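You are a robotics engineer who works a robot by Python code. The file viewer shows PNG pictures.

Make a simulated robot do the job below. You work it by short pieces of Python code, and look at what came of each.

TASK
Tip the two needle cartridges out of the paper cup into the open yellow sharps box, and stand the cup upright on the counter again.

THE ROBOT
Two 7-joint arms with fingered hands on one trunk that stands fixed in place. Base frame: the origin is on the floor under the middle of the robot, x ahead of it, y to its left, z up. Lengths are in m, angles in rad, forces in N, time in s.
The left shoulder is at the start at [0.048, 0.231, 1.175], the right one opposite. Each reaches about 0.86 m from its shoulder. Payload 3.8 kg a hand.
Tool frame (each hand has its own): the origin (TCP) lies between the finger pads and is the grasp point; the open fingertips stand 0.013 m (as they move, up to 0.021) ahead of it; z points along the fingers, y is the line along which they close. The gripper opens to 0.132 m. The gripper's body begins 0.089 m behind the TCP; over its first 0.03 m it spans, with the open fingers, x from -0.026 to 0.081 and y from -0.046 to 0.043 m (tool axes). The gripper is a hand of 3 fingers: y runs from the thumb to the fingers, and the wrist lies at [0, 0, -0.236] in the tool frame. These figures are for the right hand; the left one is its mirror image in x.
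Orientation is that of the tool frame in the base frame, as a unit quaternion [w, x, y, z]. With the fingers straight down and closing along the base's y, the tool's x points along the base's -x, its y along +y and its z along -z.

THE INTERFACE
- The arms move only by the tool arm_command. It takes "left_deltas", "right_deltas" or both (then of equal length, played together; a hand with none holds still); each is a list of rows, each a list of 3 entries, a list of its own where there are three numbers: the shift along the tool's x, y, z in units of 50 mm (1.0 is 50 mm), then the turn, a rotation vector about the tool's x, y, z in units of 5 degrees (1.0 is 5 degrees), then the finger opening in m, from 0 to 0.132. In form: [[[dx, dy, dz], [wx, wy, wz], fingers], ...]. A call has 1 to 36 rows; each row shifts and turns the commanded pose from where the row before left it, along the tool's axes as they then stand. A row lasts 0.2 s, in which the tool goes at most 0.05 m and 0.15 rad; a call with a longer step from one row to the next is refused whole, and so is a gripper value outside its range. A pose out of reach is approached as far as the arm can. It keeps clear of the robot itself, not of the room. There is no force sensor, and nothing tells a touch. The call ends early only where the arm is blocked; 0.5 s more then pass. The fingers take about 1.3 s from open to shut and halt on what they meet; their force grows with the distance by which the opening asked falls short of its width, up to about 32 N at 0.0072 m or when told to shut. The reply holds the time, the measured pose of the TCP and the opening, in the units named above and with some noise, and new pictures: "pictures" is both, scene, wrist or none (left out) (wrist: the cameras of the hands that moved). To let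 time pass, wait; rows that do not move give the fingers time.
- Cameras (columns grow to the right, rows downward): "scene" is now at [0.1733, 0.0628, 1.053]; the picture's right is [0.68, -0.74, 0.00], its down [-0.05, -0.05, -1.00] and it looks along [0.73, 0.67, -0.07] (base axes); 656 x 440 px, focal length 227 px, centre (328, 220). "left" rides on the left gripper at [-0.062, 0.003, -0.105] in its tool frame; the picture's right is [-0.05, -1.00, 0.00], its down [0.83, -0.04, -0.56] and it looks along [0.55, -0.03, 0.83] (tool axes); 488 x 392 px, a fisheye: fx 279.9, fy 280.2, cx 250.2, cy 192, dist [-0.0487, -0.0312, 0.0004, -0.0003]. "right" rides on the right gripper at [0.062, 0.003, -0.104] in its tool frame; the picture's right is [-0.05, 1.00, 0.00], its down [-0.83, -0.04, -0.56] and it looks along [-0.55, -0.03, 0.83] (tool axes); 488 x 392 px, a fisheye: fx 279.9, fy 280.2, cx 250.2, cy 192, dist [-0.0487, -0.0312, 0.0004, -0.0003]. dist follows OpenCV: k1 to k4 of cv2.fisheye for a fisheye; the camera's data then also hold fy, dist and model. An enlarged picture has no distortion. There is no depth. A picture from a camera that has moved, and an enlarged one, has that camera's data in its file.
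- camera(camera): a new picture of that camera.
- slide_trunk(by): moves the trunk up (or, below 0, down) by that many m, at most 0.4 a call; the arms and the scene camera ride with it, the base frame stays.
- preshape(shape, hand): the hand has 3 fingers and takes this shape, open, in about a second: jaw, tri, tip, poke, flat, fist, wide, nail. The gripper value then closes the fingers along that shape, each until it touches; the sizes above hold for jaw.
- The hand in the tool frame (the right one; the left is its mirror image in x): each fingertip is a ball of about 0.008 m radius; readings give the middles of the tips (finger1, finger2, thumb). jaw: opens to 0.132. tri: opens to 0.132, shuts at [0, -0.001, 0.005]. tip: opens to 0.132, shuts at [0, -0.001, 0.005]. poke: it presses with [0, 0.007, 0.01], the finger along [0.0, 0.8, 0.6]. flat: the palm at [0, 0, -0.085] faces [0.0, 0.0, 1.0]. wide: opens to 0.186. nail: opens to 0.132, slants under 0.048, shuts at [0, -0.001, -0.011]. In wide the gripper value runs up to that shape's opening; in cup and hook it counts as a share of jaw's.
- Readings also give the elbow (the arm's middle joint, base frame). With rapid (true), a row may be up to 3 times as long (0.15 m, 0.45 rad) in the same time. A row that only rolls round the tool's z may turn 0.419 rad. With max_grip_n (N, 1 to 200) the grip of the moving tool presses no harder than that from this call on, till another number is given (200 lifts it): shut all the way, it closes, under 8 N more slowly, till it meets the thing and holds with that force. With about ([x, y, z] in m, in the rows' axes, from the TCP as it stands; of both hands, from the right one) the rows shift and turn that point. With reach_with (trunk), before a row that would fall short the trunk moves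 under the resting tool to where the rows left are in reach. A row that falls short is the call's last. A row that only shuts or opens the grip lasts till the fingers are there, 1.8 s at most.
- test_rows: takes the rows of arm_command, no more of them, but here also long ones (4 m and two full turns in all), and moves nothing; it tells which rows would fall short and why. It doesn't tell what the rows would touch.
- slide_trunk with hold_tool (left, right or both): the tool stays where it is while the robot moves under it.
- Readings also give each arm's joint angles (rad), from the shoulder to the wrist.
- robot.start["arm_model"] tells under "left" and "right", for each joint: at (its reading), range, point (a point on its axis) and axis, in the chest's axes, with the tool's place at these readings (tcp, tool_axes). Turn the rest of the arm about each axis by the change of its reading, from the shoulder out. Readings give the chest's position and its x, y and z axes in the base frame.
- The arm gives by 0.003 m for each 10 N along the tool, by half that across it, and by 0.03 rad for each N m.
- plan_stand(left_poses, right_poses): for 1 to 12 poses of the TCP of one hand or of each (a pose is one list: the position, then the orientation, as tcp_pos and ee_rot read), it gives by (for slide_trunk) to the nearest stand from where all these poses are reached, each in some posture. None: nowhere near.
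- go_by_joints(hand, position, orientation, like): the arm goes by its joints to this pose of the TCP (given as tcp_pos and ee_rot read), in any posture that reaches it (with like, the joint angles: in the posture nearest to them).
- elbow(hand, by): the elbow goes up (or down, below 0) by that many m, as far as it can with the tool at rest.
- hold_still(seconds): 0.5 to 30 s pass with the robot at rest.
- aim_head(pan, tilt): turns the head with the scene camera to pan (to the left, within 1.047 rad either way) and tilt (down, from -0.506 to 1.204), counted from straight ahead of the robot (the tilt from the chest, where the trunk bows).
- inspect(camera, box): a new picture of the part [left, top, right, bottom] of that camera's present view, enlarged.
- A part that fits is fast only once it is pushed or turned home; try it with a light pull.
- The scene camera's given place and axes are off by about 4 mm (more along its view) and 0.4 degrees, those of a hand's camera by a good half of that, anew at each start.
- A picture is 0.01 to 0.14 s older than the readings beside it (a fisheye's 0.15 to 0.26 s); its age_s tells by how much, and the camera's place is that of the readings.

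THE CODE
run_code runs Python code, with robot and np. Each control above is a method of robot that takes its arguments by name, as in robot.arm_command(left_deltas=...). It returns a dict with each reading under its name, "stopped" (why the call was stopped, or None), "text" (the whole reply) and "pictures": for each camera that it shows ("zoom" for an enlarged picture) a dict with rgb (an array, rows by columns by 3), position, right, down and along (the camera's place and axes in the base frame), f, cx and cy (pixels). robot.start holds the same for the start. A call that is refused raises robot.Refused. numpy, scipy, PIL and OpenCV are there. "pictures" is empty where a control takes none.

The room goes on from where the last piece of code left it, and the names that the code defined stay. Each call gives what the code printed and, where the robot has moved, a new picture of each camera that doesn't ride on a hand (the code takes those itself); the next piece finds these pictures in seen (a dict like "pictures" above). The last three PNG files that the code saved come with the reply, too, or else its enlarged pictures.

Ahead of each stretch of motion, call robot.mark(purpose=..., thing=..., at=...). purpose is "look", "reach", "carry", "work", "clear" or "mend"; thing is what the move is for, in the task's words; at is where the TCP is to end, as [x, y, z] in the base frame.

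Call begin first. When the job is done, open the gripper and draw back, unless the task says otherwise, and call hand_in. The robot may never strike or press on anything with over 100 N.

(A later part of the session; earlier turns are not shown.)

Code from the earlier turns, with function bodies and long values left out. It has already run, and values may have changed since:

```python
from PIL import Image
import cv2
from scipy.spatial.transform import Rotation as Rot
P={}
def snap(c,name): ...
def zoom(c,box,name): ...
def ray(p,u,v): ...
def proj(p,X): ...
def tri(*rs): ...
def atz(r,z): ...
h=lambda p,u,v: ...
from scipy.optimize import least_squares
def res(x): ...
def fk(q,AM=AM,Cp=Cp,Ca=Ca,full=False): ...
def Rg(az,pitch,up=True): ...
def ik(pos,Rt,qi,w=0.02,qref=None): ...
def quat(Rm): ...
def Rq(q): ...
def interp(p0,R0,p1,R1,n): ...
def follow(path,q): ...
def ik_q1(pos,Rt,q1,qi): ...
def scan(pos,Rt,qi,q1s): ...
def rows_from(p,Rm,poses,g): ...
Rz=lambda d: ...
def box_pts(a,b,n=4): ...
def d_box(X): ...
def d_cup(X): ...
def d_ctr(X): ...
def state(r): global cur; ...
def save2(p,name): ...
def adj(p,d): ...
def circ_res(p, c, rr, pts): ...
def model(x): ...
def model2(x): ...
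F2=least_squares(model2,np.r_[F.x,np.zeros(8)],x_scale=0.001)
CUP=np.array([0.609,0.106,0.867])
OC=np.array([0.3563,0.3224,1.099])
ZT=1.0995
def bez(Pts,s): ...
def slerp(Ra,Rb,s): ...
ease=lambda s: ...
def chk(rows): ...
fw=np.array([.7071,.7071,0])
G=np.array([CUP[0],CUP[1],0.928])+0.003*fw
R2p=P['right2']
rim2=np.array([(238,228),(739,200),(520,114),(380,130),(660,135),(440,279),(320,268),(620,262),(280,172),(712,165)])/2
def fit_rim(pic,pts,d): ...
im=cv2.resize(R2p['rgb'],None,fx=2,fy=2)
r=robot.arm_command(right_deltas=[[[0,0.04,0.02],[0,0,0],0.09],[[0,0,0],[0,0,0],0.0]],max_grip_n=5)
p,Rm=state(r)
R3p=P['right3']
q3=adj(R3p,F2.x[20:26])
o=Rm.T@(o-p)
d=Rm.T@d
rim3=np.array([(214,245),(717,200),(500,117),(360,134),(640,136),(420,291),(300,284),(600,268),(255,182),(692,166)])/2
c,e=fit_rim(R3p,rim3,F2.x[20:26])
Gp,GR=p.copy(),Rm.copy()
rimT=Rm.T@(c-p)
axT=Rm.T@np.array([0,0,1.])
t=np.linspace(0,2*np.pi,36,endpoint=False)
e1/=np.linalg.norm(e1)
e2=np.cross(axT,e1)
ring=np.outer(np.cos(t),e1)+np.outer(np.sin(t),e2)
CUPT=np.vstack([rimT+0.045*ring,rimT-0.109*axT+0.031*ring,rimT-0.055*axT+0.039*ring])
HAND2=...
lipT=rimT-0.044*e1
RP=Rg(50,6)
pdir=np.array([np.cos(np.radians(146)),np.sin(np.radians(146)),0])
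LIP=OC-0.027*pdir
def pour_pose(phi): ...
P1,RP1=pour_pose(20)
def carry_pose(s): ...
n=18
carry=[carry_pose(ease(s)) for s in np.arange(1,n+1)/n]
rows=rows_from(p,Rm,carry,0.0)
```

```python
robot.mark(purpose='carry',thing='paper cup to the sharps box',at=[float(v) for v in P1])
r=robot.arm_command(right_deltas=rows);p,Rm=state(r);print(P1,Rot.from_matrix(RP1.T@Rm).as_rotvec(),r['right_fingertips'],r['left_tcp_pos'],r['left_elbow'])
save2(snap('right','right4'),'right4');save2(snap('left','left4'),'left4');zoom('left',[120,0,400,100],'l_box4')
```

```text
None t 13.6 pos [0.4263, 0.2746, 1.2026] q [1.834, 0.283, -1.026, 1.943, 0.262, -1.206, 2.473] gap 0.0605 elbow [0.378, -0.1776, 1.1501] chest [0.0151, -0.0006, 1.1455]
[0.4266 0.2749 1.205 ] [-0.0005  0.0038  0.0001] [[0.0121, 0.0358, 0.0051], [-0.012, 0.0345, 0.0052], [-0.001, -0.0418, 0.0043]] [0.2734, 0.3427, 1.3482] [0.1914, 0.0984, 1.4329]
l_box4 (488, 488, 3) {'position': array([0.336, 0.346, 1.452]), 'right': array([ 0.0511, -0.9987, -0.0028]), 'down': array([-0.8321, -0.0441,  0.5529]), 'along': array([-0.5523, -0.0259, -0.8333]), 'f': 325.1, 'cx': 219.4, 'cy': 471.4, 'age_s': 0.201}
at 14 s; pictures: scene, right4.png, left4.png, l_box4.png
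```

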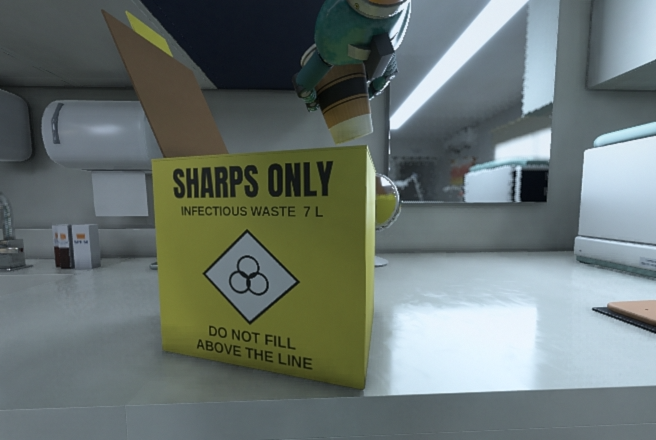

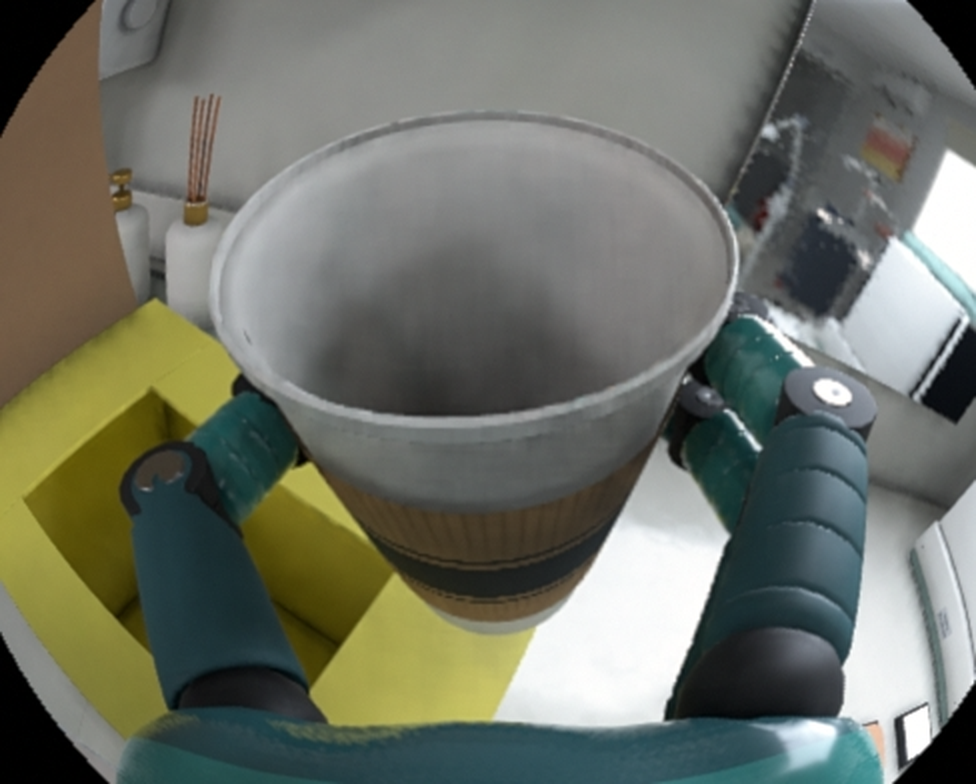

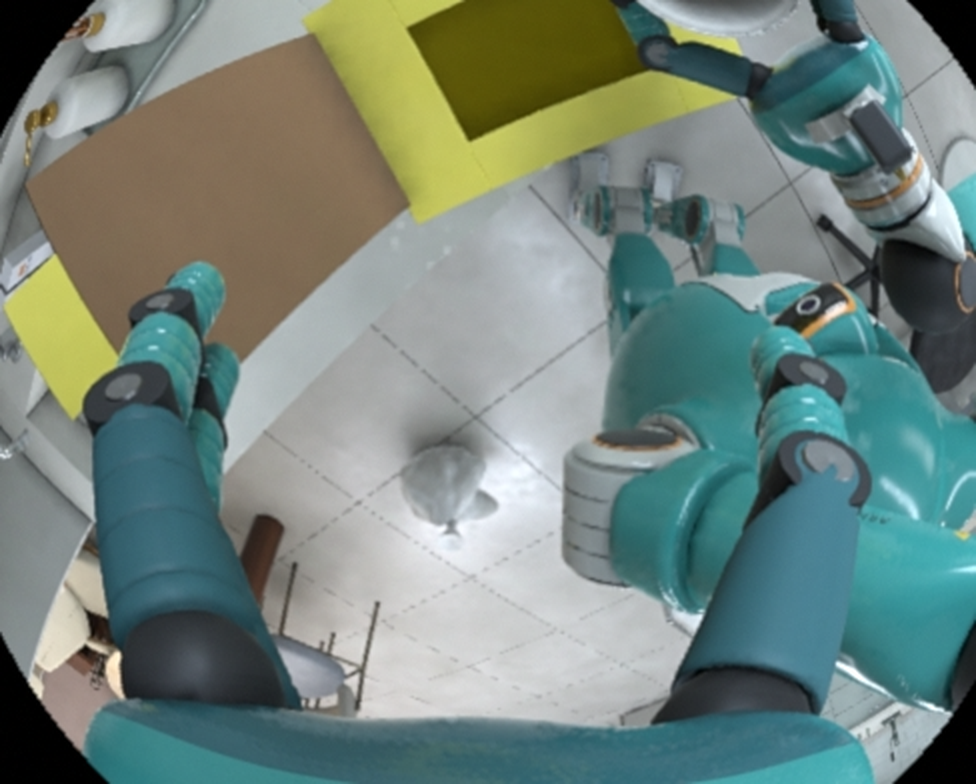

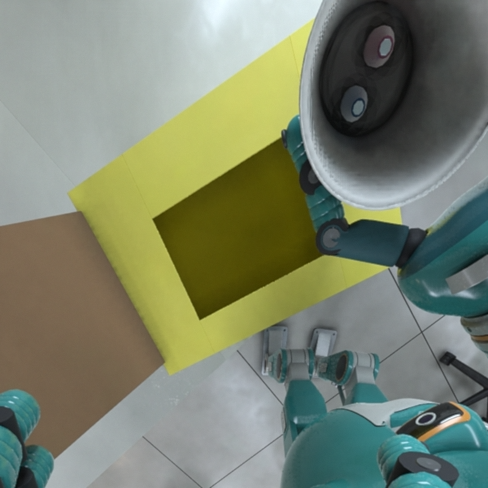

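```python
zoom('scene',[270,0,450,160],'s_c4');zoom('right',[90,35,390,335],'r_c4');zoom('left',[290,0,430,40],'l_c4')
```

```text
s_c4 (440, 656, 3) {'position': array([0.1733, 0.0627, 1.0531]), 'right': array([ 0.6759, -0.737 ,  0.    ]), 'down': array([-0.051 , -0.0468, -0.9976]), 'along': array([ 0.7352,  0.6743, -0.0692]), 'f': 625.4, 'cx': 240.0, 'cy': 605.0, 'age_s': 0.022}
r_c4 (488, 488, 3) {'position': array([0.3513, 0.2102, 1.2725]), 'right': array([ 0.7518, -0.5916,  0.2914]), 'down': array([-0.2203, -0.6418, -0.7346]), 'along': array([ 0.6216,  0.488 , -0.6128]), 'f': 331.0, 'cx': 267.1, 'cy': 259.9, 'age_s': 0.166}
l_c4 (488, 488, 3) {'position': array([0.336, 0.346, 1.452]), 'right': array([ 0.0511, -0.9987, -0.0028]), 'down': array([-0.8321, -0.0441,  0.5529]), 'along': array([-0.5523, -0.0259, -0.8333]), 'f': 503.4, 'cx': -82.4, 'cy': 704.7, 'age_s': 0.201}
at 14 s; pictures: s_c4.png, r_c4.png, l_c4.png
```

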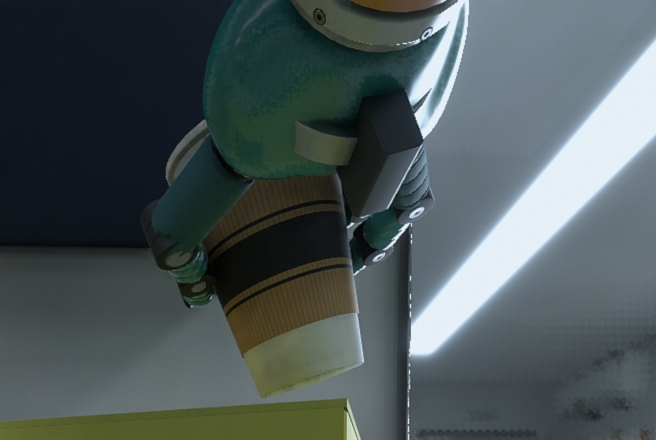

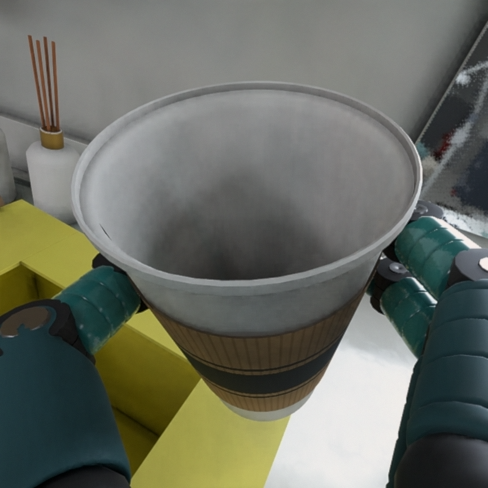

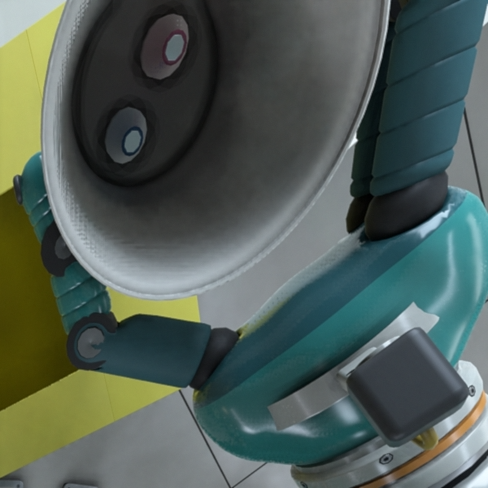

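```python
def circ3(pic,c,ax,rr,pts):
    a=np.cross(ax,[0.3,0.9,0.1]);a/=np.linalg.norm(a);b=np.cross(ax,a)
    t=np.linspace(0,2*np.pi,721);uv=proj(pic,c+rr*(np.outer(np.cos(t),a)+np.outer(np.sin(t),b)));out=[]
    for q in pts:
        i=np.argmin(np.linalg.norm(uv[:-1]-q,axis=1));tg=uv[i+1]-uv[i];tg/=np.linalg.norm(tg);d=np.array(q)-uv[i]
        out.append(tg[0]*d[1]-tg[1]*d[0])
    return np.array(out)
dS,dR,dL=F2.x[14:20],F2.x[20:26],F2.x[26:32]
def fit_cup(obs,p,Rm,x0):
    def un(x):
        ax=np.array([1,x[3],x[4]]);ax/=np.linalg.norm(ax);return p+Rm@x[:3],Rm@ax,ax
    def rs(x):
        c,ax,_=un(x);out=[]
        for pic,d,kind,pts,w in obs:
            out+=list(w*(circ3(adj(pic,d),c,ax,0.0447,pts) if kind=='rim' else circ3(adj(pic,d),c-0.109*ax,ax,0.0308,pts)))
        return np.array(out)
    f=least_squares(rs,x0,x_scale=0.001);print(f.x,f.fun.round(1));return f.x[:3],un(f.x)[2]
rim4=[(72,195),(422,180),(250,81),(150,103),(350,97),(230,281),(150,268),(330,264),(100,135),(400,130)]
obs=[(P['r_c4'],dR,'rim',rim4,1),(P['r_c4'],dR,'bot',[(265,421),(240,415),(292,414)],1),(P['l_c4'],dL,'rim',[(41,130),(60,240),(160,300),(260,268),(350,150),(388,20),(65,5)],0.3),(P['s_c4'],dS,'rim',[(165,170),(180,142),(203,121)],0.5),(P['s_c4'],dS,'bot',[(263,397),(364,363)],0.5)]
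rimT2,axT2=fit_cup(obs,p,Rm,[0.04,0,-0.03,0,-0.4])
print(rimT2,axT2,np.degrees(np.arcsin(axT2[2])),'axis at x=0',rimT2-axT2*rimT2[0]/axT2[0],'base',rimT2-0.109*axT2)
```

```text
[ 0.0401  0.0007 -0.0194  0.0248 -0.2226] [-7.9 -7.4  6.7  3.   3.1  2.1 -0.1 -0.7 -2.2 -4.1  3.   0.1  3.3 -3.
 -1.5  1.7  5.9  3.6 -0.9 -3.4 -0.4 -3.  -4.3  0.1 -0.3]
[ 0.0401  0.0007 -0.0194] [ 0.9758  0.0242 -0.2173] -12.547569828106724 axis at x=0 [-0.     -0.0003 -0.0104] base [-0.0663 -0.0019  0.0043]
at 14 s; pictures: none, as the robot has not moved
```

```python
def ell3(pic,c,a,b,pts):
    t=np.linspace(0,2*np.pi,721);uv=proj(pic,c+np.outer(np.cos(t),a)+np.outer(np.sin(t),b));out=[]
    for q in pts:
        i=np.argmin(np.linalg.norm(uv[:-1]-q,axis=1));tg=uv[i+1]-uv[i];tg/=np.linalg.norm(tg);d=np.array(q)-uv[i]
        out.append(tg[0]*d[1]-tg[1]*d[0])
    return np.array(out)
def fit_cup2(obs,p,Rm,x0):
    def un(x):
        ax=np.array([1,x[3],x[4]]);ax/=np.linalg.norm(ax);a=np.array([0,1.,0]);a-=ax*(a@ax);a/=np.linalg.norm(a)
        return p+Rm@x[:3],Rm@ax,Rm@a,Rm@np.cross(ax,a),ax
    def rs(x):
        c,ax,a,b,_=un(x);out=[]
        for pic,d,kind,pts,w in obs:
            out+=list(w*(ell3(adj(pic,d),c,a*x[5],b*x[6],pts) if kind=='rim' else ell3(adj(pic,d),c-0.109*ax,a*0.0308,b*0.0308,pts)))
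        return np.array(out)
    f=least_squares(rs,x0,x_scale=0.001);print(f.x,f.fun.round(1));return f.x,un(f.x)[4]
xx,axT2=fit_cup2(obs,p,Rm,[0.04,0,-0.02,0,-0.2,0.043,0.046])
print(axT2,'base',xx[:3]-0.109*axT2)
r=robot.camera(camera='right');print(r['text'])
zoom('right',[95,110,185,230],'r_d1');zoom('right',[310,110,400,230],'r_d2')
```

```text
[ 0.042   0.0009 -0.0217  0.0233 -0.223   0.041   0.0452] [-0.8  1.2  0.9 -0.2 -0.4  0.1 -0.7 -0.5 -1.2 -2.2  0.3 -2.3  0.6  0.3
  2.8  1.7  3.1  1.4 -0.4 -1.3 -2.4 -1.8 -1.5 -0.6 -0.3]
[ 0.9758  0.0227 -0.2176] base [-0.0644 -0.0016  0.002 ]
taken
r_d1 (488, 488, 3) {'position': array([0.3513, 0.2102, 1.2725]), 'right': array([ 0.7518, -0.5916,  0.2914]), 'down': array([-0.2203, -0.6418, -0.7346]), 'along': array([ 0.6216,  0.488 , -0.6128]), 'f': 963.8, 'cx': 678.0, 'cy': 337.1, 'age_s': 0.166}
r_d2 (488, 488, 3) {'position': array([0.3513, 0.2102, 1.2725]), 'right': array([ 0.7518, -0.5916,  0.2914]), 'down': array([-0.2203, -0.6418, -0.7346]), 'along': array([ 0.6216,  0.488 , -0.6128]), 'f': 974.3, 'cx': -170.5, 'cy': 336.9, 'age_s': 0.166}
at 14 s; pictures: r_d1.png, r_d2.png
```

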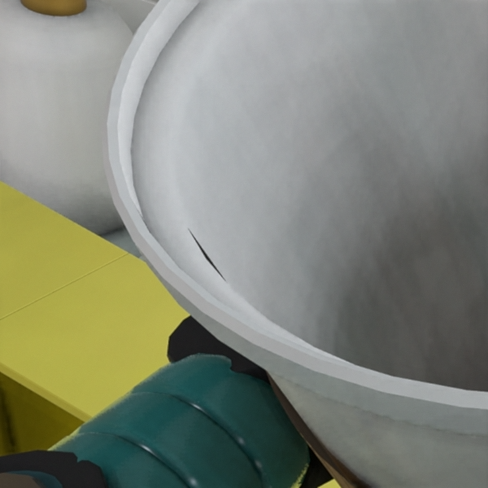

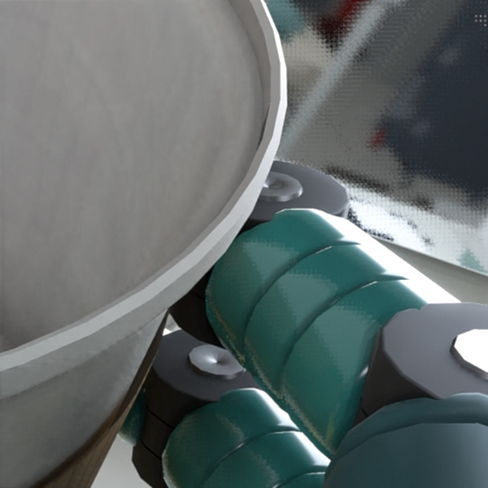

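```python
q4=adj(P['right4'],dR)
ba=F2.x[8];bu=np.array([np.cos(ba),np.sin(ba),0]);bv=np.array([-np.sin(ba),np.cos(ba),0])
for nme,uv in[('BL',(153,389)),('FL',(25,497)),('BR',(394,571))]:
    X=atz(ray(q4,uv[0]/2,uv[1]/2),ZT)-OC;print(nme,round(X@bu,4),round(X@bv,4))
def cup_model(rimT,axT):
    e1=np.array([0,1.,0]);e1=e1-axT*(e1@axT);e1/=np.linalg.norm(e1);e2=np.cross(axT,e1);t=np.linspace(0,2*np.pi,180,endpoint=False)
    ring=np.outer(np.cos(t),e1)+np.outer(np.sin(t),e2)
    return rimT+0.043*ring,np.vstack([rimT+0.045*ring,rimT-0.109*axT+0.031*ring,rimT-0.055*axT+0.039*ring])
rimT,axT=xx[:3].copy(),axT2.copy();RIM,CUPT=cup_model(rimT,axT)
HAND2=np.vstack([box_pts([-0.012,-0.067,-0.07],[0.012,-0.04,-0.015]),box_pts([-0.024,0.04,-0.07],[0.024,0.07,-0.015]),box_pts([-0.024,-0.055,-0.02],[0.024,0.055,0.013]),box_pts([-0.028,-0.048,-0.138],[0.028,0.046,-0.08]),box_pts([0.03,-0.018,-0.13],[0.084,0.018,-0.085]),box_pts([-0.055,-0.02,-0.18],[-0.02,0.02,-0.11]),box_pts([-0.04,-0.04,-0.28],[0.04,0.04,-0.14])])
def pour_pose(phi):
    s=ease(np.clip((phi-20)/50,0,1));Rr=Rg(50-5*s,6-2*s)@Rz(-phi)
    a=Rr@axT;d=np.array([a[0],a[1],0]);d/=np.linalg.norm(d)
    W=RIM@Rr.T;lip=W[np.argmin(W[:,2])]
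    pos=OC-0.026*np.array([np.cos(2.55),np.sin(2.55),0])-lip
    pos[2]=np.interp(phi,[20,60,75,90,105,120,135,145],[1.204,1.192,1.185,1.182,1.182,1.185,1.189,1.19])
    if phi<70: 
        pe=pour_pose(70)[0];pos[:2]=P1[:2]+(pe[:2]-P1[:2])*(phi-20)/50
    return pos,Rr
def report(phis):
  for phi in phis:
    pos,Rr=pour_pose(phi);W=pos+RIM@Rr.T;lip=W[np.argmin(W[:,2])];a=Rr@axT
    print(phi,pos,'lip uvz',np.round([(lip-OC)@bu,(lip-OC)@bv,lip[2]-ZT],3),'tilt',round(np.degrees(np.arccos(a[2]))),'dir',round(np.degrees(np.arctan2(a[1],a[0]))%360),'hand',round(d_box(pos+HAND2@Rr.T),3),'cup',round(d_box(pos+CUPT@Rr.T),3))
report((20,40,60,70,80,90,105,120,135,145))
print(robot.test_rows(right_deltas=rows_from(*carry[-1],[pour_pose(a) for a in(40,60,75,90,105,120,135,145)],0.0))['text'])
```

```text
BL -0.0648 0.0432
FL -0.0648 -0.0429
BR 0.0707 0.0396
20 [0.4266 0.2749 1.204 ] lip uvz [ 0.039 -0.01   0.132] tilt 20 dir 161 hand 0.058 cup 0.033
40 [0.4293 0.2793 1.198 ] lip uvz [ 0.026 -0.001  0.106] tilt 39 dir 152 hand 0.044 cup 0.029
60 [0.4319 0.2837 1.192 ] lip uvz [0.022 0.008 0.079] tilt 59 dir 148 hand 0.03 cup 0.032
70 [0.4333 0.2859 1.1873] lip uvz [0.023 0.012 0.065] tilt 68 dir 147 hand 0.022 cup 0.035
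80 [0.4292 0.2887 1.184 ] lip uvz [0.023 0.012 0.052] tilt 78 dir 147 hand 0.018 cup 0.041
90 [0.4241 0.2926 1.182 ] lip uvz [0.023 0.012 0.042] tilt 88 dir 147 hand 0.017 cup 0.04
105 [0.4143 0.2992 1.182 ] lip uvz [0.023 0.012 0.032] tilt 102 dir 149 hand 0.016 cup 0.03
120 [0.4029 0.3072 1.185 ] lip uvz [0.023 0.012 0.028] tilt 117 dir 151 hand 0.023 cup 0.027
135 [0.39   0.3143 1.189 ] lip uvz [0.023 0.012 0.03 ] tilt 131 dir 156 hand 0.023 cup 0.028
145 [0.3814 0.319  1.19  ] lip uvz [0.023 0.012 0.031] tilt 140 dir 160 hand 0.017 cup 0.029
every row is in reach
right fingertips at the last pose, as now bent (base frame): [[0.36, 0.348, 1.199], [0.372, 0.338, 1.217], [0.408, 0.296, 1.164]]
at 14 s; pictures: scene
```

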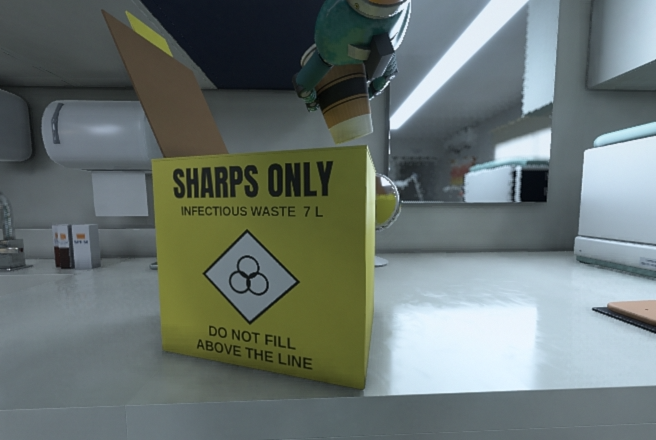

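```python
poses=[pour_pose(a) for a in(23,29,36,43,50,56,60)]
rows=rows_from(*carry[-1],poses,0.0);chk(rows)
robot.mark(purpose='work',thing='tip the needle cartridges into the sharps box',at=[float(v) for v in pour_pose(135)[0]])
r=robot.arm_command(right_deltas=rows,max_grip_n=3);cmd=poses[-1];p,Rm=state(r);print(cmd[0],Rot.from_matrix(cmd[1].T@Rm).as_rotvec(),r['right_fingertips'])
zoom('right',[90,35,390,335],'r_c5');save2(snap('right','right5'),'right5');zoom('left',[120,0,400,100],'l_box5')
```

```text
7 rows, max step [0.0028 0.1222]
None t 15.4 pos [0.4324, 0.2827, 1.1903] q [2.044, 0.314, -1.271, 1.901, 0.222, -1.223, 2.112] gap 0.0608 elbow [0.3724, -0.1664, 1.2153] chest [0.0139, 0.0009, 1.1474]
[0.4319 0.2837 1.192 ] [-0.0001 -0.0014  0.0006] [[0.0116, 0.0371, 0.0049], [-0.0116, 0.0349, 0.0042], [-0.001, -0.0418, 0.0043]]
r_c5 (488, 488, 3) {'position': array([0.3242, 0.247 , 1.2321]), 'right': array([ 0.4325, -0.3373,  0.8362]), 'down': array([ 0.0858, -0.9078, -0.4105]), 'along': array([ 0.8976,  0.2493, -0.3636]), 'f': 331.0, 'cx': 267.1, 'cy': 259.9, 'age_s': 0.187}
l_box5 (488, 488, 3) {'position': array([0.336 , 0.3459, 1.4519]), 'right': array([ 0.0511, -0.9987, -0.003 ]), 'down': array([-0.8321, -0.0441,  0.5529]), 'along': array([-0.5523, -0.0258, -0.8332]), 'f': 325.1, 'cx': 219.4, 'cy': 471.4, 'age_s': 0.223}
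at 15 s; pictures: scene, r_c5.png, right5.png, l_box5.png
```

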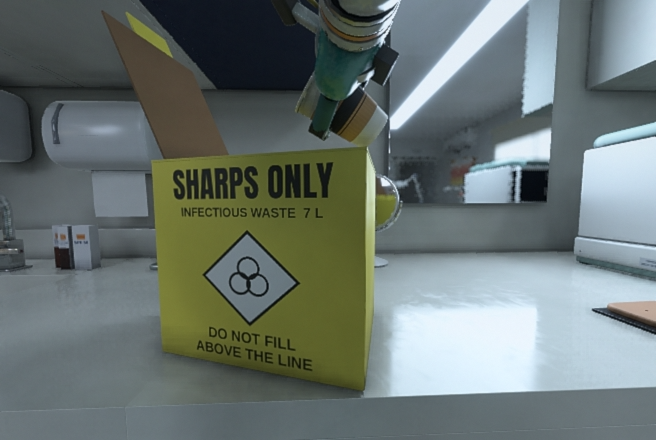

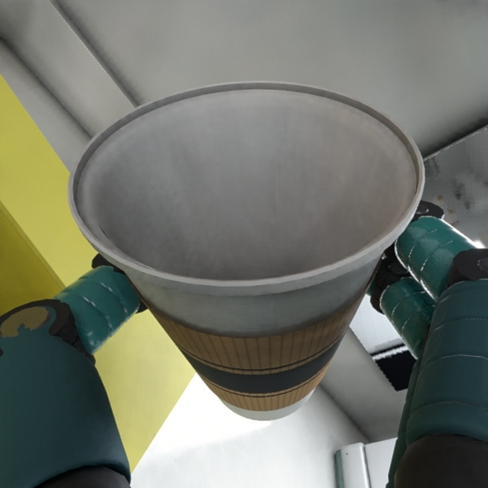

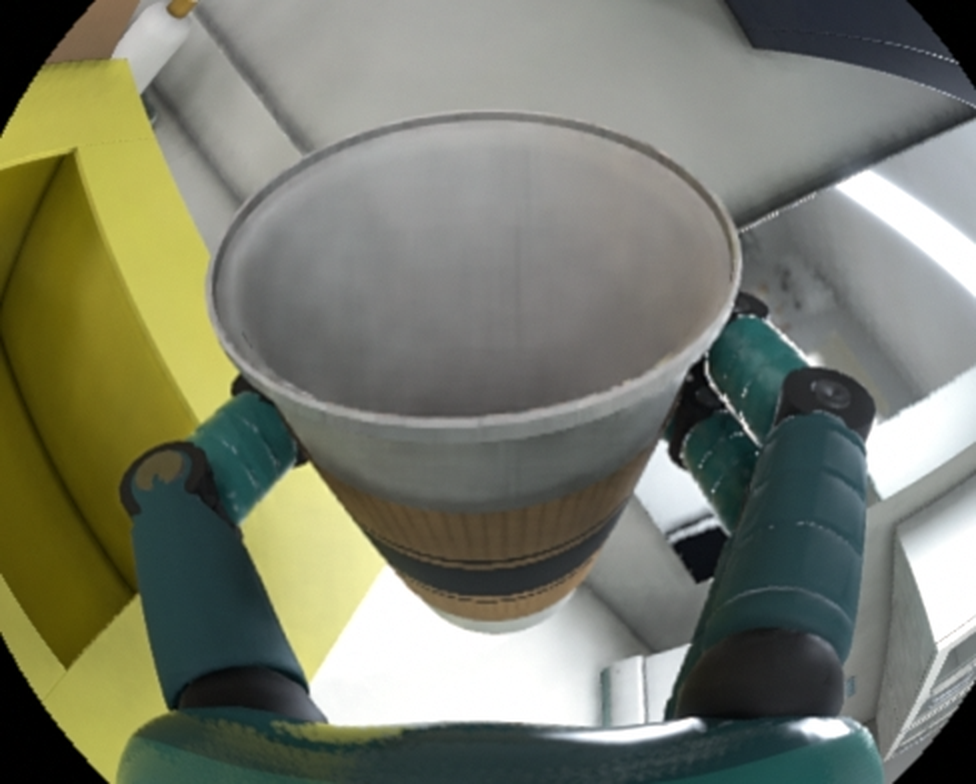

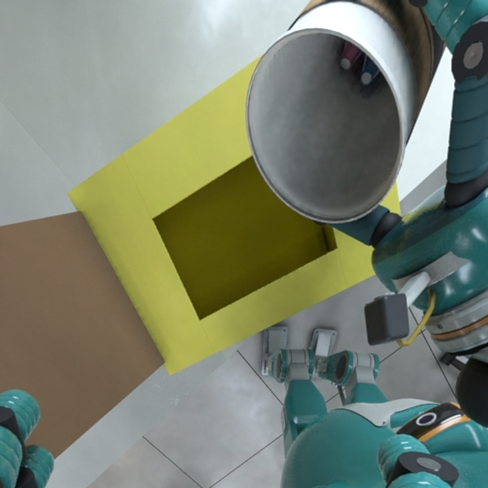

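```python
poses=[pour_pose(a) for a in(64,71,78,85,91,96,100,104,108,112,116,120,124,128,132,135,135,135,135)]
rows=rows_from(*cmd,poses,0.0);chk(rows)
r=robot.arm_command(right_deltas=rows);cmd=poses[-1];p,Rm=state(r);print(cmd[0],Rot.from_matrix(cmd[1].T@Rm).as_rotvec(),r['right_fingertips'])
save2(snap('right','right6'),'right6');zoom('left',[120,0,400,100],'l_box6');zoom('scene',[200,20,420,170],'s_c6')
```

```text
19 rows, max step [0.0045 0.1222]
None t 19.3 pos [0.3891, 0.3134, 1.1873] q [2.538, 0.23, -1.642, 1.871, 0.374, -1.192, 1.36] gap 0.0608 elbow [0.2939, -0.1055, 1.3453] chest [0.0115, -0.0002, 1.1488]
[0.39   0.3143 1.189 ] [-0.0009 -0.0053 -0.0029] [[0.0116, 0.0371, 0.0049], [-0.0116, 0.0349, 0.0042], [-0.001, -0.0418, 0.0043]]
l_box6 (488, 488, 3) {'position': array([0.3361, 0.346 , 1.4519]), 'right': array([ 0.0511, -0.9987, -0.0028]), 'down': array([-0.8322, -0.0441,  0.5529]), 'along': array([-0.5522, -0.026 , -0.8333]), 'f': 325.1, 'cx': 219.4, 'cy': 471.4, 'age_s': 0.207}
s_c6 (440, 656, 3) {'position': array([0.1737, 0.0627, 1.0573]), 'right': array([ 0.6759, -0.737 ,  0.    ]), 'down': array([-0.0511, -0.0468, -0.9976]), 'along': array([ 0.7352,  0.6743, -0.0693]), 'f': 667.1, 'cx': 380.8, 'cy': 586.7, 'age_s': 0.028}
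at 19 s; pictures: scene, right6.png, l_box6.png, s_c6.png
```

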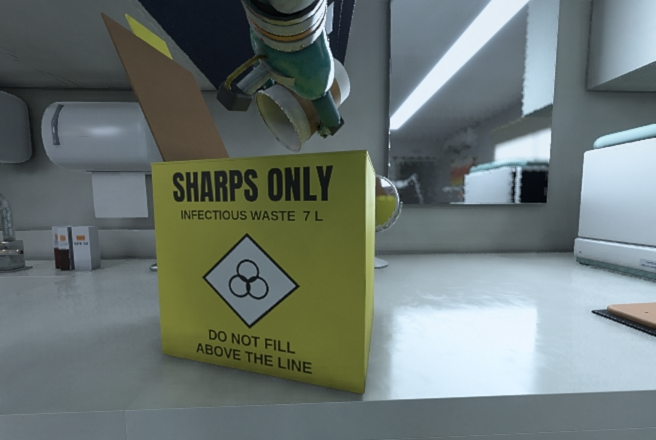

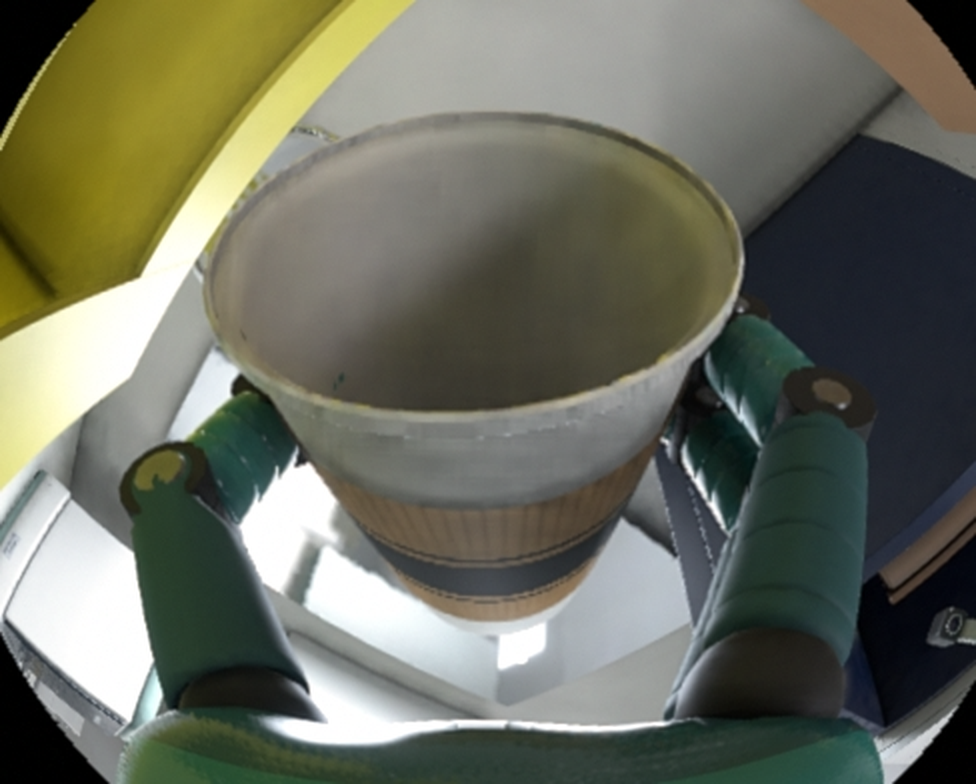

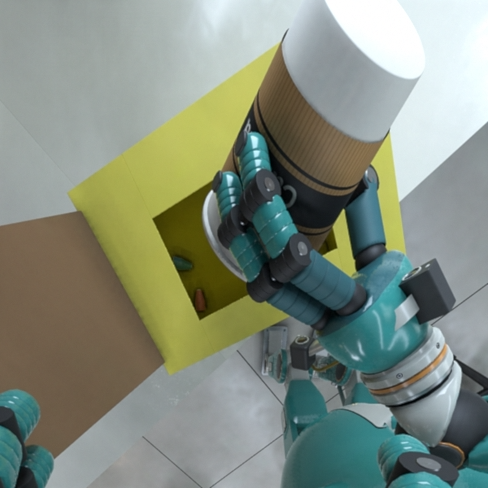

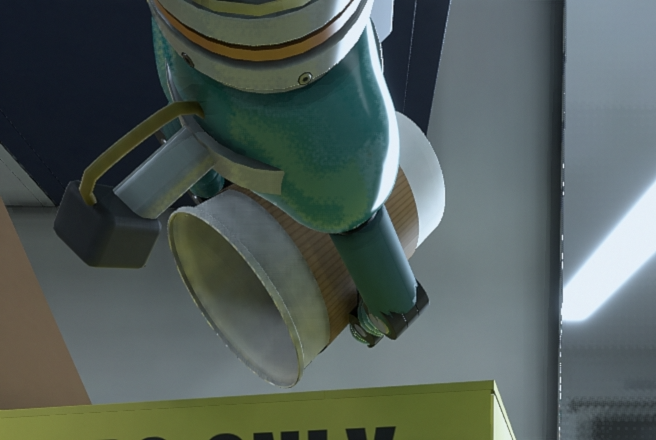

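```python
zoom('left',[200,10,270,80],'l_in');zoom('right',[90,35,390,335],'r_c6')
```

```text
l_in (488, 488, 3) {'position': array([0.3361, 0.346 , 1.4519]), 'right': array([ 0.0511, -0.9987, -0.0028]), 'down': array([-0.8322, -0.0441,  0.5529]), 'along': array([-0.5522, -0.026 , -0.8333]), 'f': 1293.5, 'cx': 331.4, 'cy': 1040.0, 'age_s': 0.207}
r_c6 (488, 488, 3) {'position': array([0.2827, 0.2698, 1.1534]), 'right': array([-0.4386,  0.5106,  0.7395]), 'down': array([ 0.0688, -0.8014,  0.5942]), 'along': array([0.8961, 0.3115, 0.3163]), 'f': 331.0, 'cx': 267.1, 'cy': 259.9, 'age_s': 0.172}
at 19 s; pictures: l_in.png, r_c6.png
```

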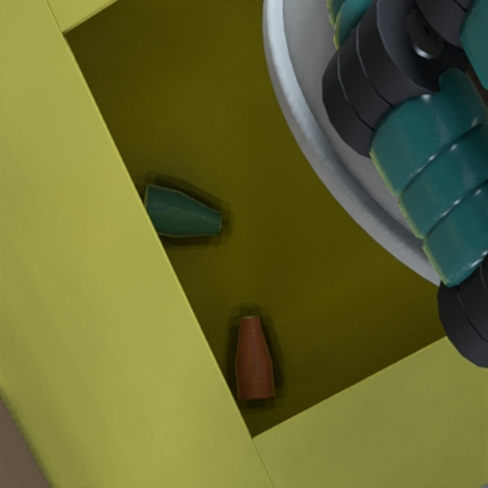

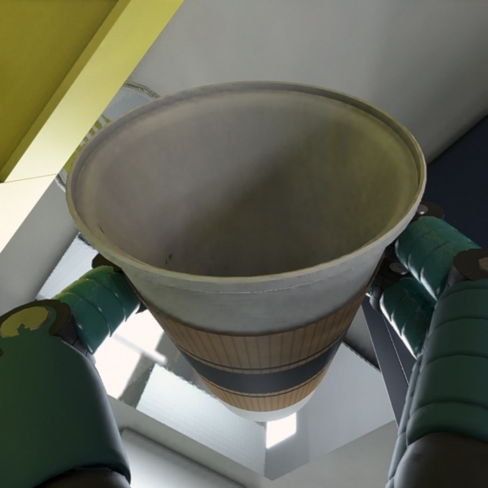

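```python
rim6=[(66,195),(427,180),(250,81),(150,102),(350,96),(230,276),(150,264),(330,261),(96,134),(403,128)]
obs=[(P['r_c6'],dR,'rim',rim6,1),(P['r_c6'],dR,'bot',[(265,421),(240,415),(292,414)],1),(P['s_c6'],dS,'rim',[(168,225),(183,208),(289,386),(301,360),(215,322),(245,248)],0.5),(P['s_c6'],dS,'bot',[(445,195),(432,143),(405,114),(430,234)],0.5)]
x6,ax6=fit_cup2(obs,p,Rm,xx);print(ax6,np.degrees(np.arcsin(ax6[1:])),'base',x6[:3]-0.109*ax6)
axT=(ax6+axT2);axT/=np.linalg.norm(axT);baseT=((x6[:3]-0.109*ax6)+(xx[:3]-0.109*axT2))/2;rimT=baseT+0.109*axT
RIM,CUPT=cup_model(rimT,axT)
def upright(axT,az=45):
    Rr=Rg(az,12);a=Rr@axT;v=np.cross(a,[0,0,1.]);return Rot.from_rotvec(v/np.linalg.norm(v)*np.arcsin(np.linalg.norm(v))).as_matrix()@Rr
RS=upright(axT);SET=CUP-RS@baseT;HOV=SET+[0,0,0.015];print(SET,RS@axT)
Pa,Ra=cmd
def back_pose(s):
    pos=bez([Pa,np.array([0.43,0.28,1.21]),np.array([0.53,0.19,1.25]),np.array([0.61,0.11,1.22]),HOV+[0,0,0.16],HOV],s)
    return pos
n=26;back=[]
for i in range(1,n+1):
    s=ease(i/n);k=min(1,i/20);kk=np.interp(k,[0,0.05,0.85,1],[0,0.03,0.91,1])
    back.append((back_pose(s),slerp(Rg(45,4),RS,ease(k))@Rz(-135*(1-kk))))
for pos,Rr in back: print(pos,round(d_box(pos+HAND2@Rr.T),3),round(d_box(pos+CUPT@Rr.T),3),round(np.degrees(np.arccos(min(1,(Rr@axT)[2])))))
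rows=rows_from(*cmd,back,0.0);chk(rows)
print(robot.test_rows(right_deltas=rows+rows_from(*back[-1],[(SET,RS),(SET-0.1*RS[:,2]+[0,0,0.01],RS)],0.0))['text'])
```

```text
[ 0.0408 -0.0018 -0.0209  0.0235 -0.2229  0.0422  0.0449] [ 1.5  1.7  0.5 -0.8 -1.3  0.1 -0.7  0.4 -1.1 -3.   1.  -1.6  1.   2.
 -2.6  2.1 -1.9  0.9 -1.3 -3.5 -2.2 -3.   0.4]
[ 0.9758  0.023  -0.2175] [  1.3157 -12.5631] base [-0.0655 -0.0043  0.0028]
[0.6184 0.1133 0.931 ] [-0.  0.  1.]
[0.3909 0.3136 1.1895] 0.027 0.028 127
[0.3936 0.3113 1.1908] 0.03 0.031 120
[0.3982 0.3073 1.1931] 0.03 0.035 113
[0.405  0.3013 1.1962] 0.031 0.042 106
[0.4143 0.2931 1.2002] 0.034 0.05 99
[0.4261 0.2826 1.2046] 0.039 0.059 91
[0.4404 0.2697 1.2091] 0.044 0.069 84
[0.457  0.2548 1.2131] 0.048 0.073 77
[0.4752 0.2381 1.2159] 0.052 0.076 70
[0.4946 0.2205 1.2167] 0.058 0.081 62
[0.5143 0.2025 1.2148] 0.066 0.089 55
[0.5336 0.1849 1.2095] 0.076 0.097 48
[0.5516 0.1686 1.2005] 0.085 0.106 41
[0.5678 0.154  1.1873] 0.092 0.114 33
[0.5816 0.1418 1.1702] 0.098 0.12 26
[0.593  0.132  1.1494] 0.103 0.126 19
[0.6018 0.1247 1.1255] 0.106 0.13 12
[0.6083 0.1196 1.0995] 0.111 0.13 8
[0.6127 0.1164 1.0722] 0.115 0.133 4
[0.6155 0.1146 1.0449] 0.119 0.138 0
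[0.6171 0.1137 1.0187] 0.12 0.14 0
[0.6179 0.1134 0.995 ] 0.121 0.141 0
[0.6182 0.1133 0.9748] 0.121 0.141 0
[0.6184 0.1133 0.9593] 0.121 0.141 0
[0.6184 0.1133 0.9494] 0.121 0.141 0
[0.6184 0.1133 0.946 ] 0.121 0.141 0
26 rows, max step [0.0278 0.1292]
every row is in reach
right fingertips at the last pose, as now bent (base frame): [[0.582, 0.024, 0.973], [0.578, 0.021, 0.95], [0.524, 0.077, 0.96]]
at 19 s; pictures: scene
```

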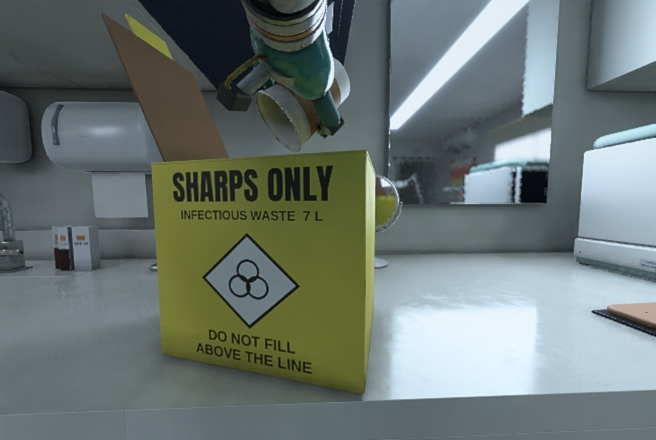

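```python
robot.mark(purpose='carry',thing='paper cup back onto the counter',at=[float(v) for v in SET])
r=robot.arm_command(right_deltas=rows);cmd=back[-1];p,Rm=state(r);print(cmd[0],Rot.from_matrix(cmd[1].T@Rm).as_rotvec(),r['right_fingertips'])
zoom('scene',[440,225,560,345],'s_cup7');zoom('right',[90,35,390,335],'r_c7');zoom('left',[140,0,390,130],'l_box7')
```

```text
None t 24.9 pos [0.6197, 0.1125, 0.9454] q [1.211, 0.538, -0.995, 1.635, 0.106, -0.522, 2.501] gap 0.0608 elbow [0.3219, -0.3181, 0.9825] chest [0.0151, 0.0003, 1.1454]
[0.6184 0.1133 0.946 ] [-0.0041  0.0025 -0.0004] [[0.0116, 0.0371, 0.0049], [-0.0116, 0.0349, 0.0042], [-0.001, -0.0418, 0.0043]]
s_cup7 (440, 656, 3) {'position': array([0.1734, 0.0627, 1.0534]), 'right': array([ 0.6759, -0.737 ,  0.    ]), 'down': array([-0.0511, -0.0468, -0.9976]), 'along': array([ 0.7353,  0.6742, -0.0693]), 'f': 833.9, 'cx': -302.7, 'cy': -18.3, 'age_s': 0.036}
r_c7 (488, 488, 3) {'position': array([0.5579, 0.0506, 1.0295]), 'right': array([ 0.6982, -0.7154, -0.0268]), 'down': array([-0.5287, -0.49  , -0.6932]), 'along': array([ 0.4828,  0.4981, -0.7203]), 'f': 331.0, 'cx': 267.1, 'cy': 259.9, 'age_s': 0.18}
l_box7 (488, 488, 3) {'position': array([0.3362, 0.3459, 1.4519]), 'right': array([ 0.051 , -0.9987, -0.0029]), 'down': array([-0.8322, -0.044 ,  0.5529]), 'along': array([-0.5522, -0.0259, -0.8333]), 'f': 378.1, 'cx': 205.9, 'cy': 479.9, 'age_s': 0.215}
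at 25 s; pictures: scene, s_cup7.png, r_c7.png, l_box7.png
```

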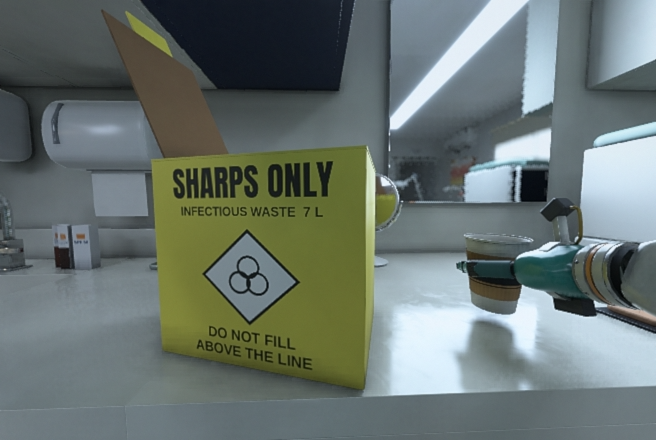

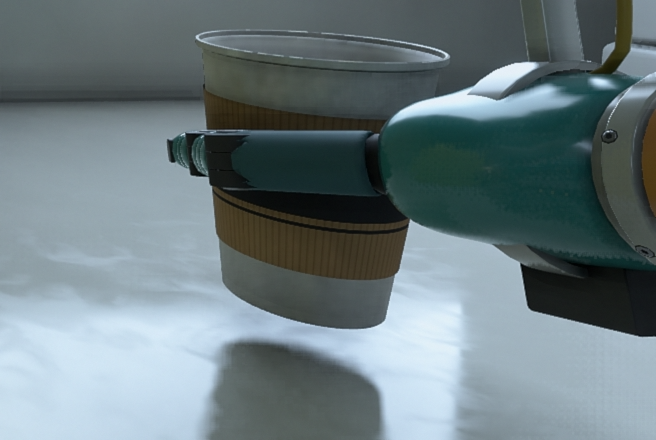

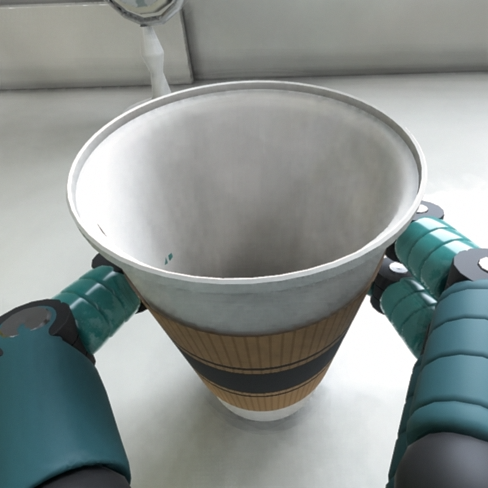

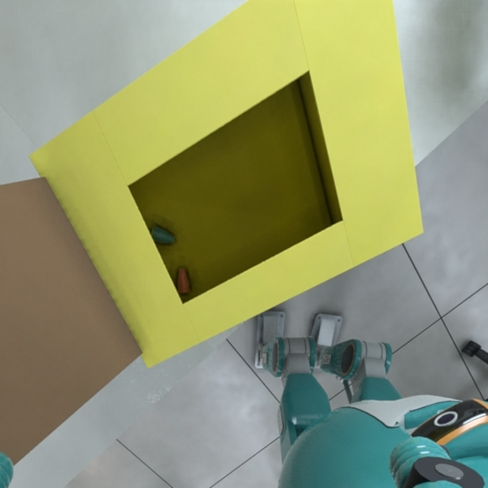

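```python
SET=cmd[0]-[0,0,0.017]
poses=[(cmd[0]-[0,0,d],RS) for d in(0.005,0.011,0.015,0.017)]
robot.mark(purpose='carry',thing='paper cup back onto the counter',at=[float(v) for v in SET])
r=robot.arm_command(right_deltas=rows_from(*cmd,poses,0.0));cmd=poses[-1];p,Rm=state(r)
zoom('scene',[440,225,560,345],'s_cup8');zoom('right',[90,35,390,335],'r_c8')
```

```text
None t 26.0 pos [0.6212, 0.1142, 0.9289] q [1.192, 0.525, -1.007, 1.602, 0.058, -0.489, 2.531] gap 0.0608 elbow [0.3197, -0.3153, 0.9767] chest [0.0151, 0.0003, 1.1452]
s_cup8 (440, 656, 3) {'position': array([0.1733, 0.0627, 1.0531]), 'right': array([ 0.6759, -0.737 ,  0.    ]), 'down': array([-0.051 , -0.0468, -0.9976]), 'along': array([ 0.7352,  0.6742, -0.0693]), 'f': 833.9, 'cx': -302.7, 'cy': -18.3, 'age_s': 0.039}
r_c8 (488, 488, 3) {'position': array([0.5603, 0.0493, 1.0113]), 'right': array([ 0.6977, -0.7159, -0.0269]), 'down': array([-0.5284, -0.4889, -0.6941]), 'along': array([ 0.4837,  0.4985, -0.7194]), 'f': 331.0, 'cx': 267.1, 'cy': 259.9, 'age_s': 0.183}
at 26 s; pictures: scene, s_cup8.png, r_c8.png
```

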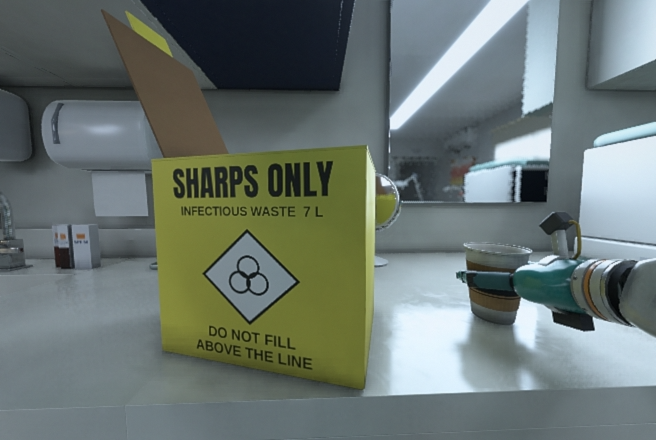

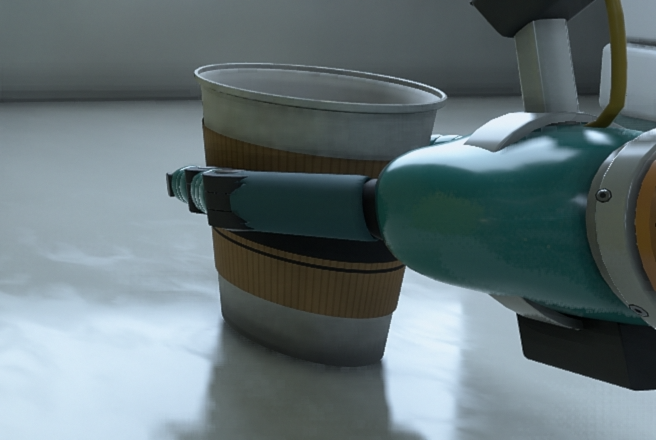

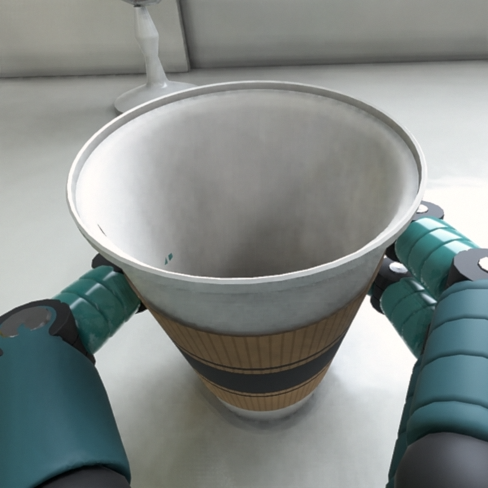

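```python
A=cmd[0]-[0,0,0.0007];END=A-0.16*fw+[0,0,0.07]
poses=[(A,RS)]*5;g=[0.066,0.078,0.095,0.115,0.132]
n=9;poses=poses+[(bez([A,A-0.08*RS[:,2],A-0.14*fw+[0,0,0.035],END],ease(s)),RS) for s in np.arange(1,n+1)/n];g+=[0.132]*n
rows=rows_from(*cmd,poses,g);chk(rows)
tr=robot.test_rows(right_deltas=rows)['text'];print(tr)
if tr.startswith('every row'):
    robot.mark(purpose='clear',thing='paper cup',at=[float(v) for v in END])
    r=robot.arm_command(right_deltas=rows);cmd=poses[-1];p,Rm=state(r)
    zoom('scene',[440,225,560,345],'s_cup9');zoom('right',[170,60,330,220],'r_c9');zoom('left',[170,0,330,100],'l_box9')
```

```text
14 rows, max step [0.0317 0.    ]
every row is in reach
right fingertips at the last pose, as now bent (base frame): [[0.538, -0.02, 1.009], [0.534, -0.023, 0.985], [0.48, 0.033, 0.995]]
None t 31.5 pos [0.5063, 0.0, 0.9966] q [1.018, 0.958, -0.885, 2.279, 0.148, -0.719, 2.578] gap 0.132 elbow [0.2631, -0.4476, 1.007] chest [0.0149, -0.0006, 1.1446]
s_cup9 (440, 656, 3) {'position': array([0.1733, 0.0627, 1.0524]), 'right': array([ 0.6759, -0.737 , -0.0001]), 'down': array([-0.0511, -0.0468, -0.9976]), 'along': array([ 0.7353,  0.6742, -0.0693]), 'f': 833.9, 'cx': -302.7, 'cy': -18.3, 'age_s': 0.021}
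r_c9 (488, 488, 3) {'position': array([ 0.445 , -0.0647,  1.0798]), 'right': array([ 0.6977, -0.716 , -0.0256]), 'down': array([-0.5276, -0.4893, -0.6945]), 'along': array([ 0.4847,  0.498 , -0.719 ]), 'f': 748.2, 'cx': 244.5, 'cy': 406.1, 'age_s': 0.164}
l_box9 (488, 488, 3) {'position': array([0.3362, 0.346 , 1.452 ]), 'right': array([ 0.0511, -0.9987, -0.0026]), 'down': array([-0.8322, -0.0439,  0.5528]), 'along': array([-0.5522, -0.0261, -0.8333]), 'f': 649.3, 'cx': 244.4, 'cy': 647.7, 'age_s': 0.2}
at 32 s; pictures: scene, s_cup9.png, r_c9.png, l_box9.png
```

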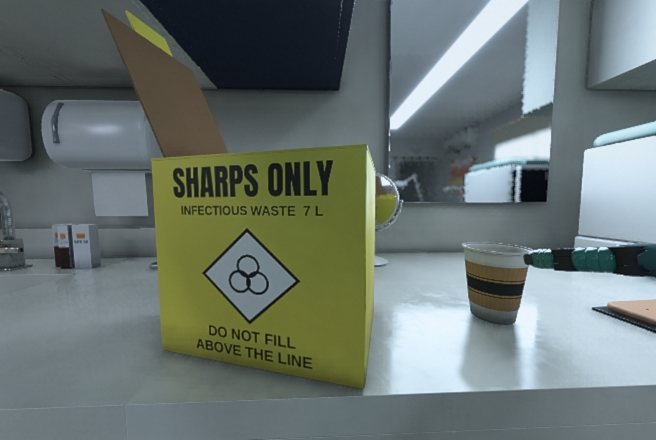

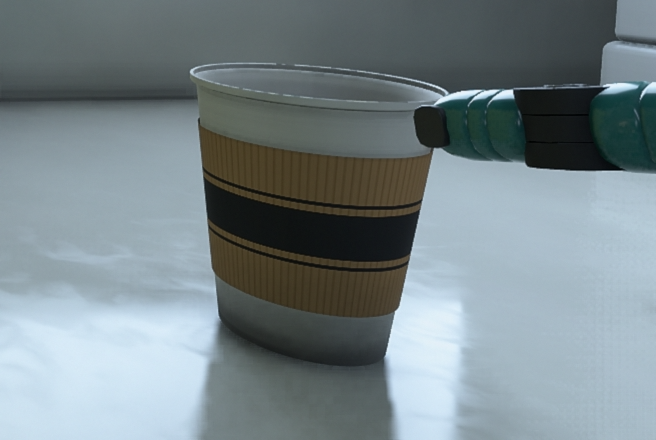

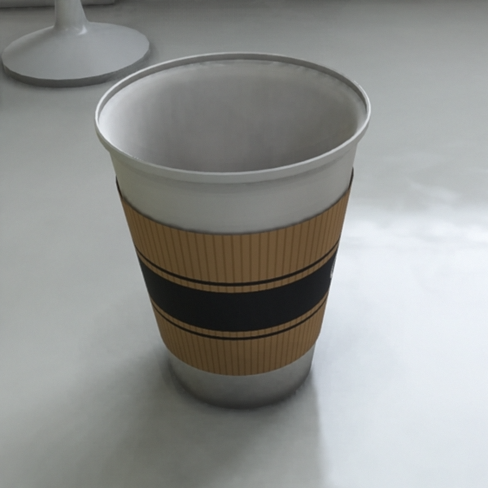

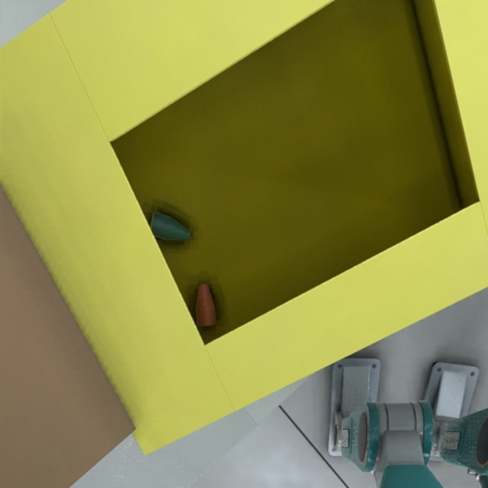

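```python
rim9=[(95,117),(371,105),(235,52),(150,67),(320,68),(225,174),(130,157),(310,160)]
c,e=fit_rim(P['r_c9'],rim9,dR);print('rim centre',c,e,'shift',np.hypot(*(c[:2]-CUP[:2])))
tips=p+np.array(r['right_fingertips'])@Rm.T;print('tips to cup wall',np.hypot(*(tips[:,:2]-c[:2]).T)-0.045-0.008)
```

```text
rim centre [0.6121 0.1058 0.9755] [-0.1  1.7  1.   0.3 -3.1 -0.1  0.4 -1.4] shift 0.0030627044187943445
tips to cup wall [0.1067 0.1119 0.1111]
at 32 s; pictures: none, as the robot has not moved
```

Request:
hand_in()

```text
Handed in.
```

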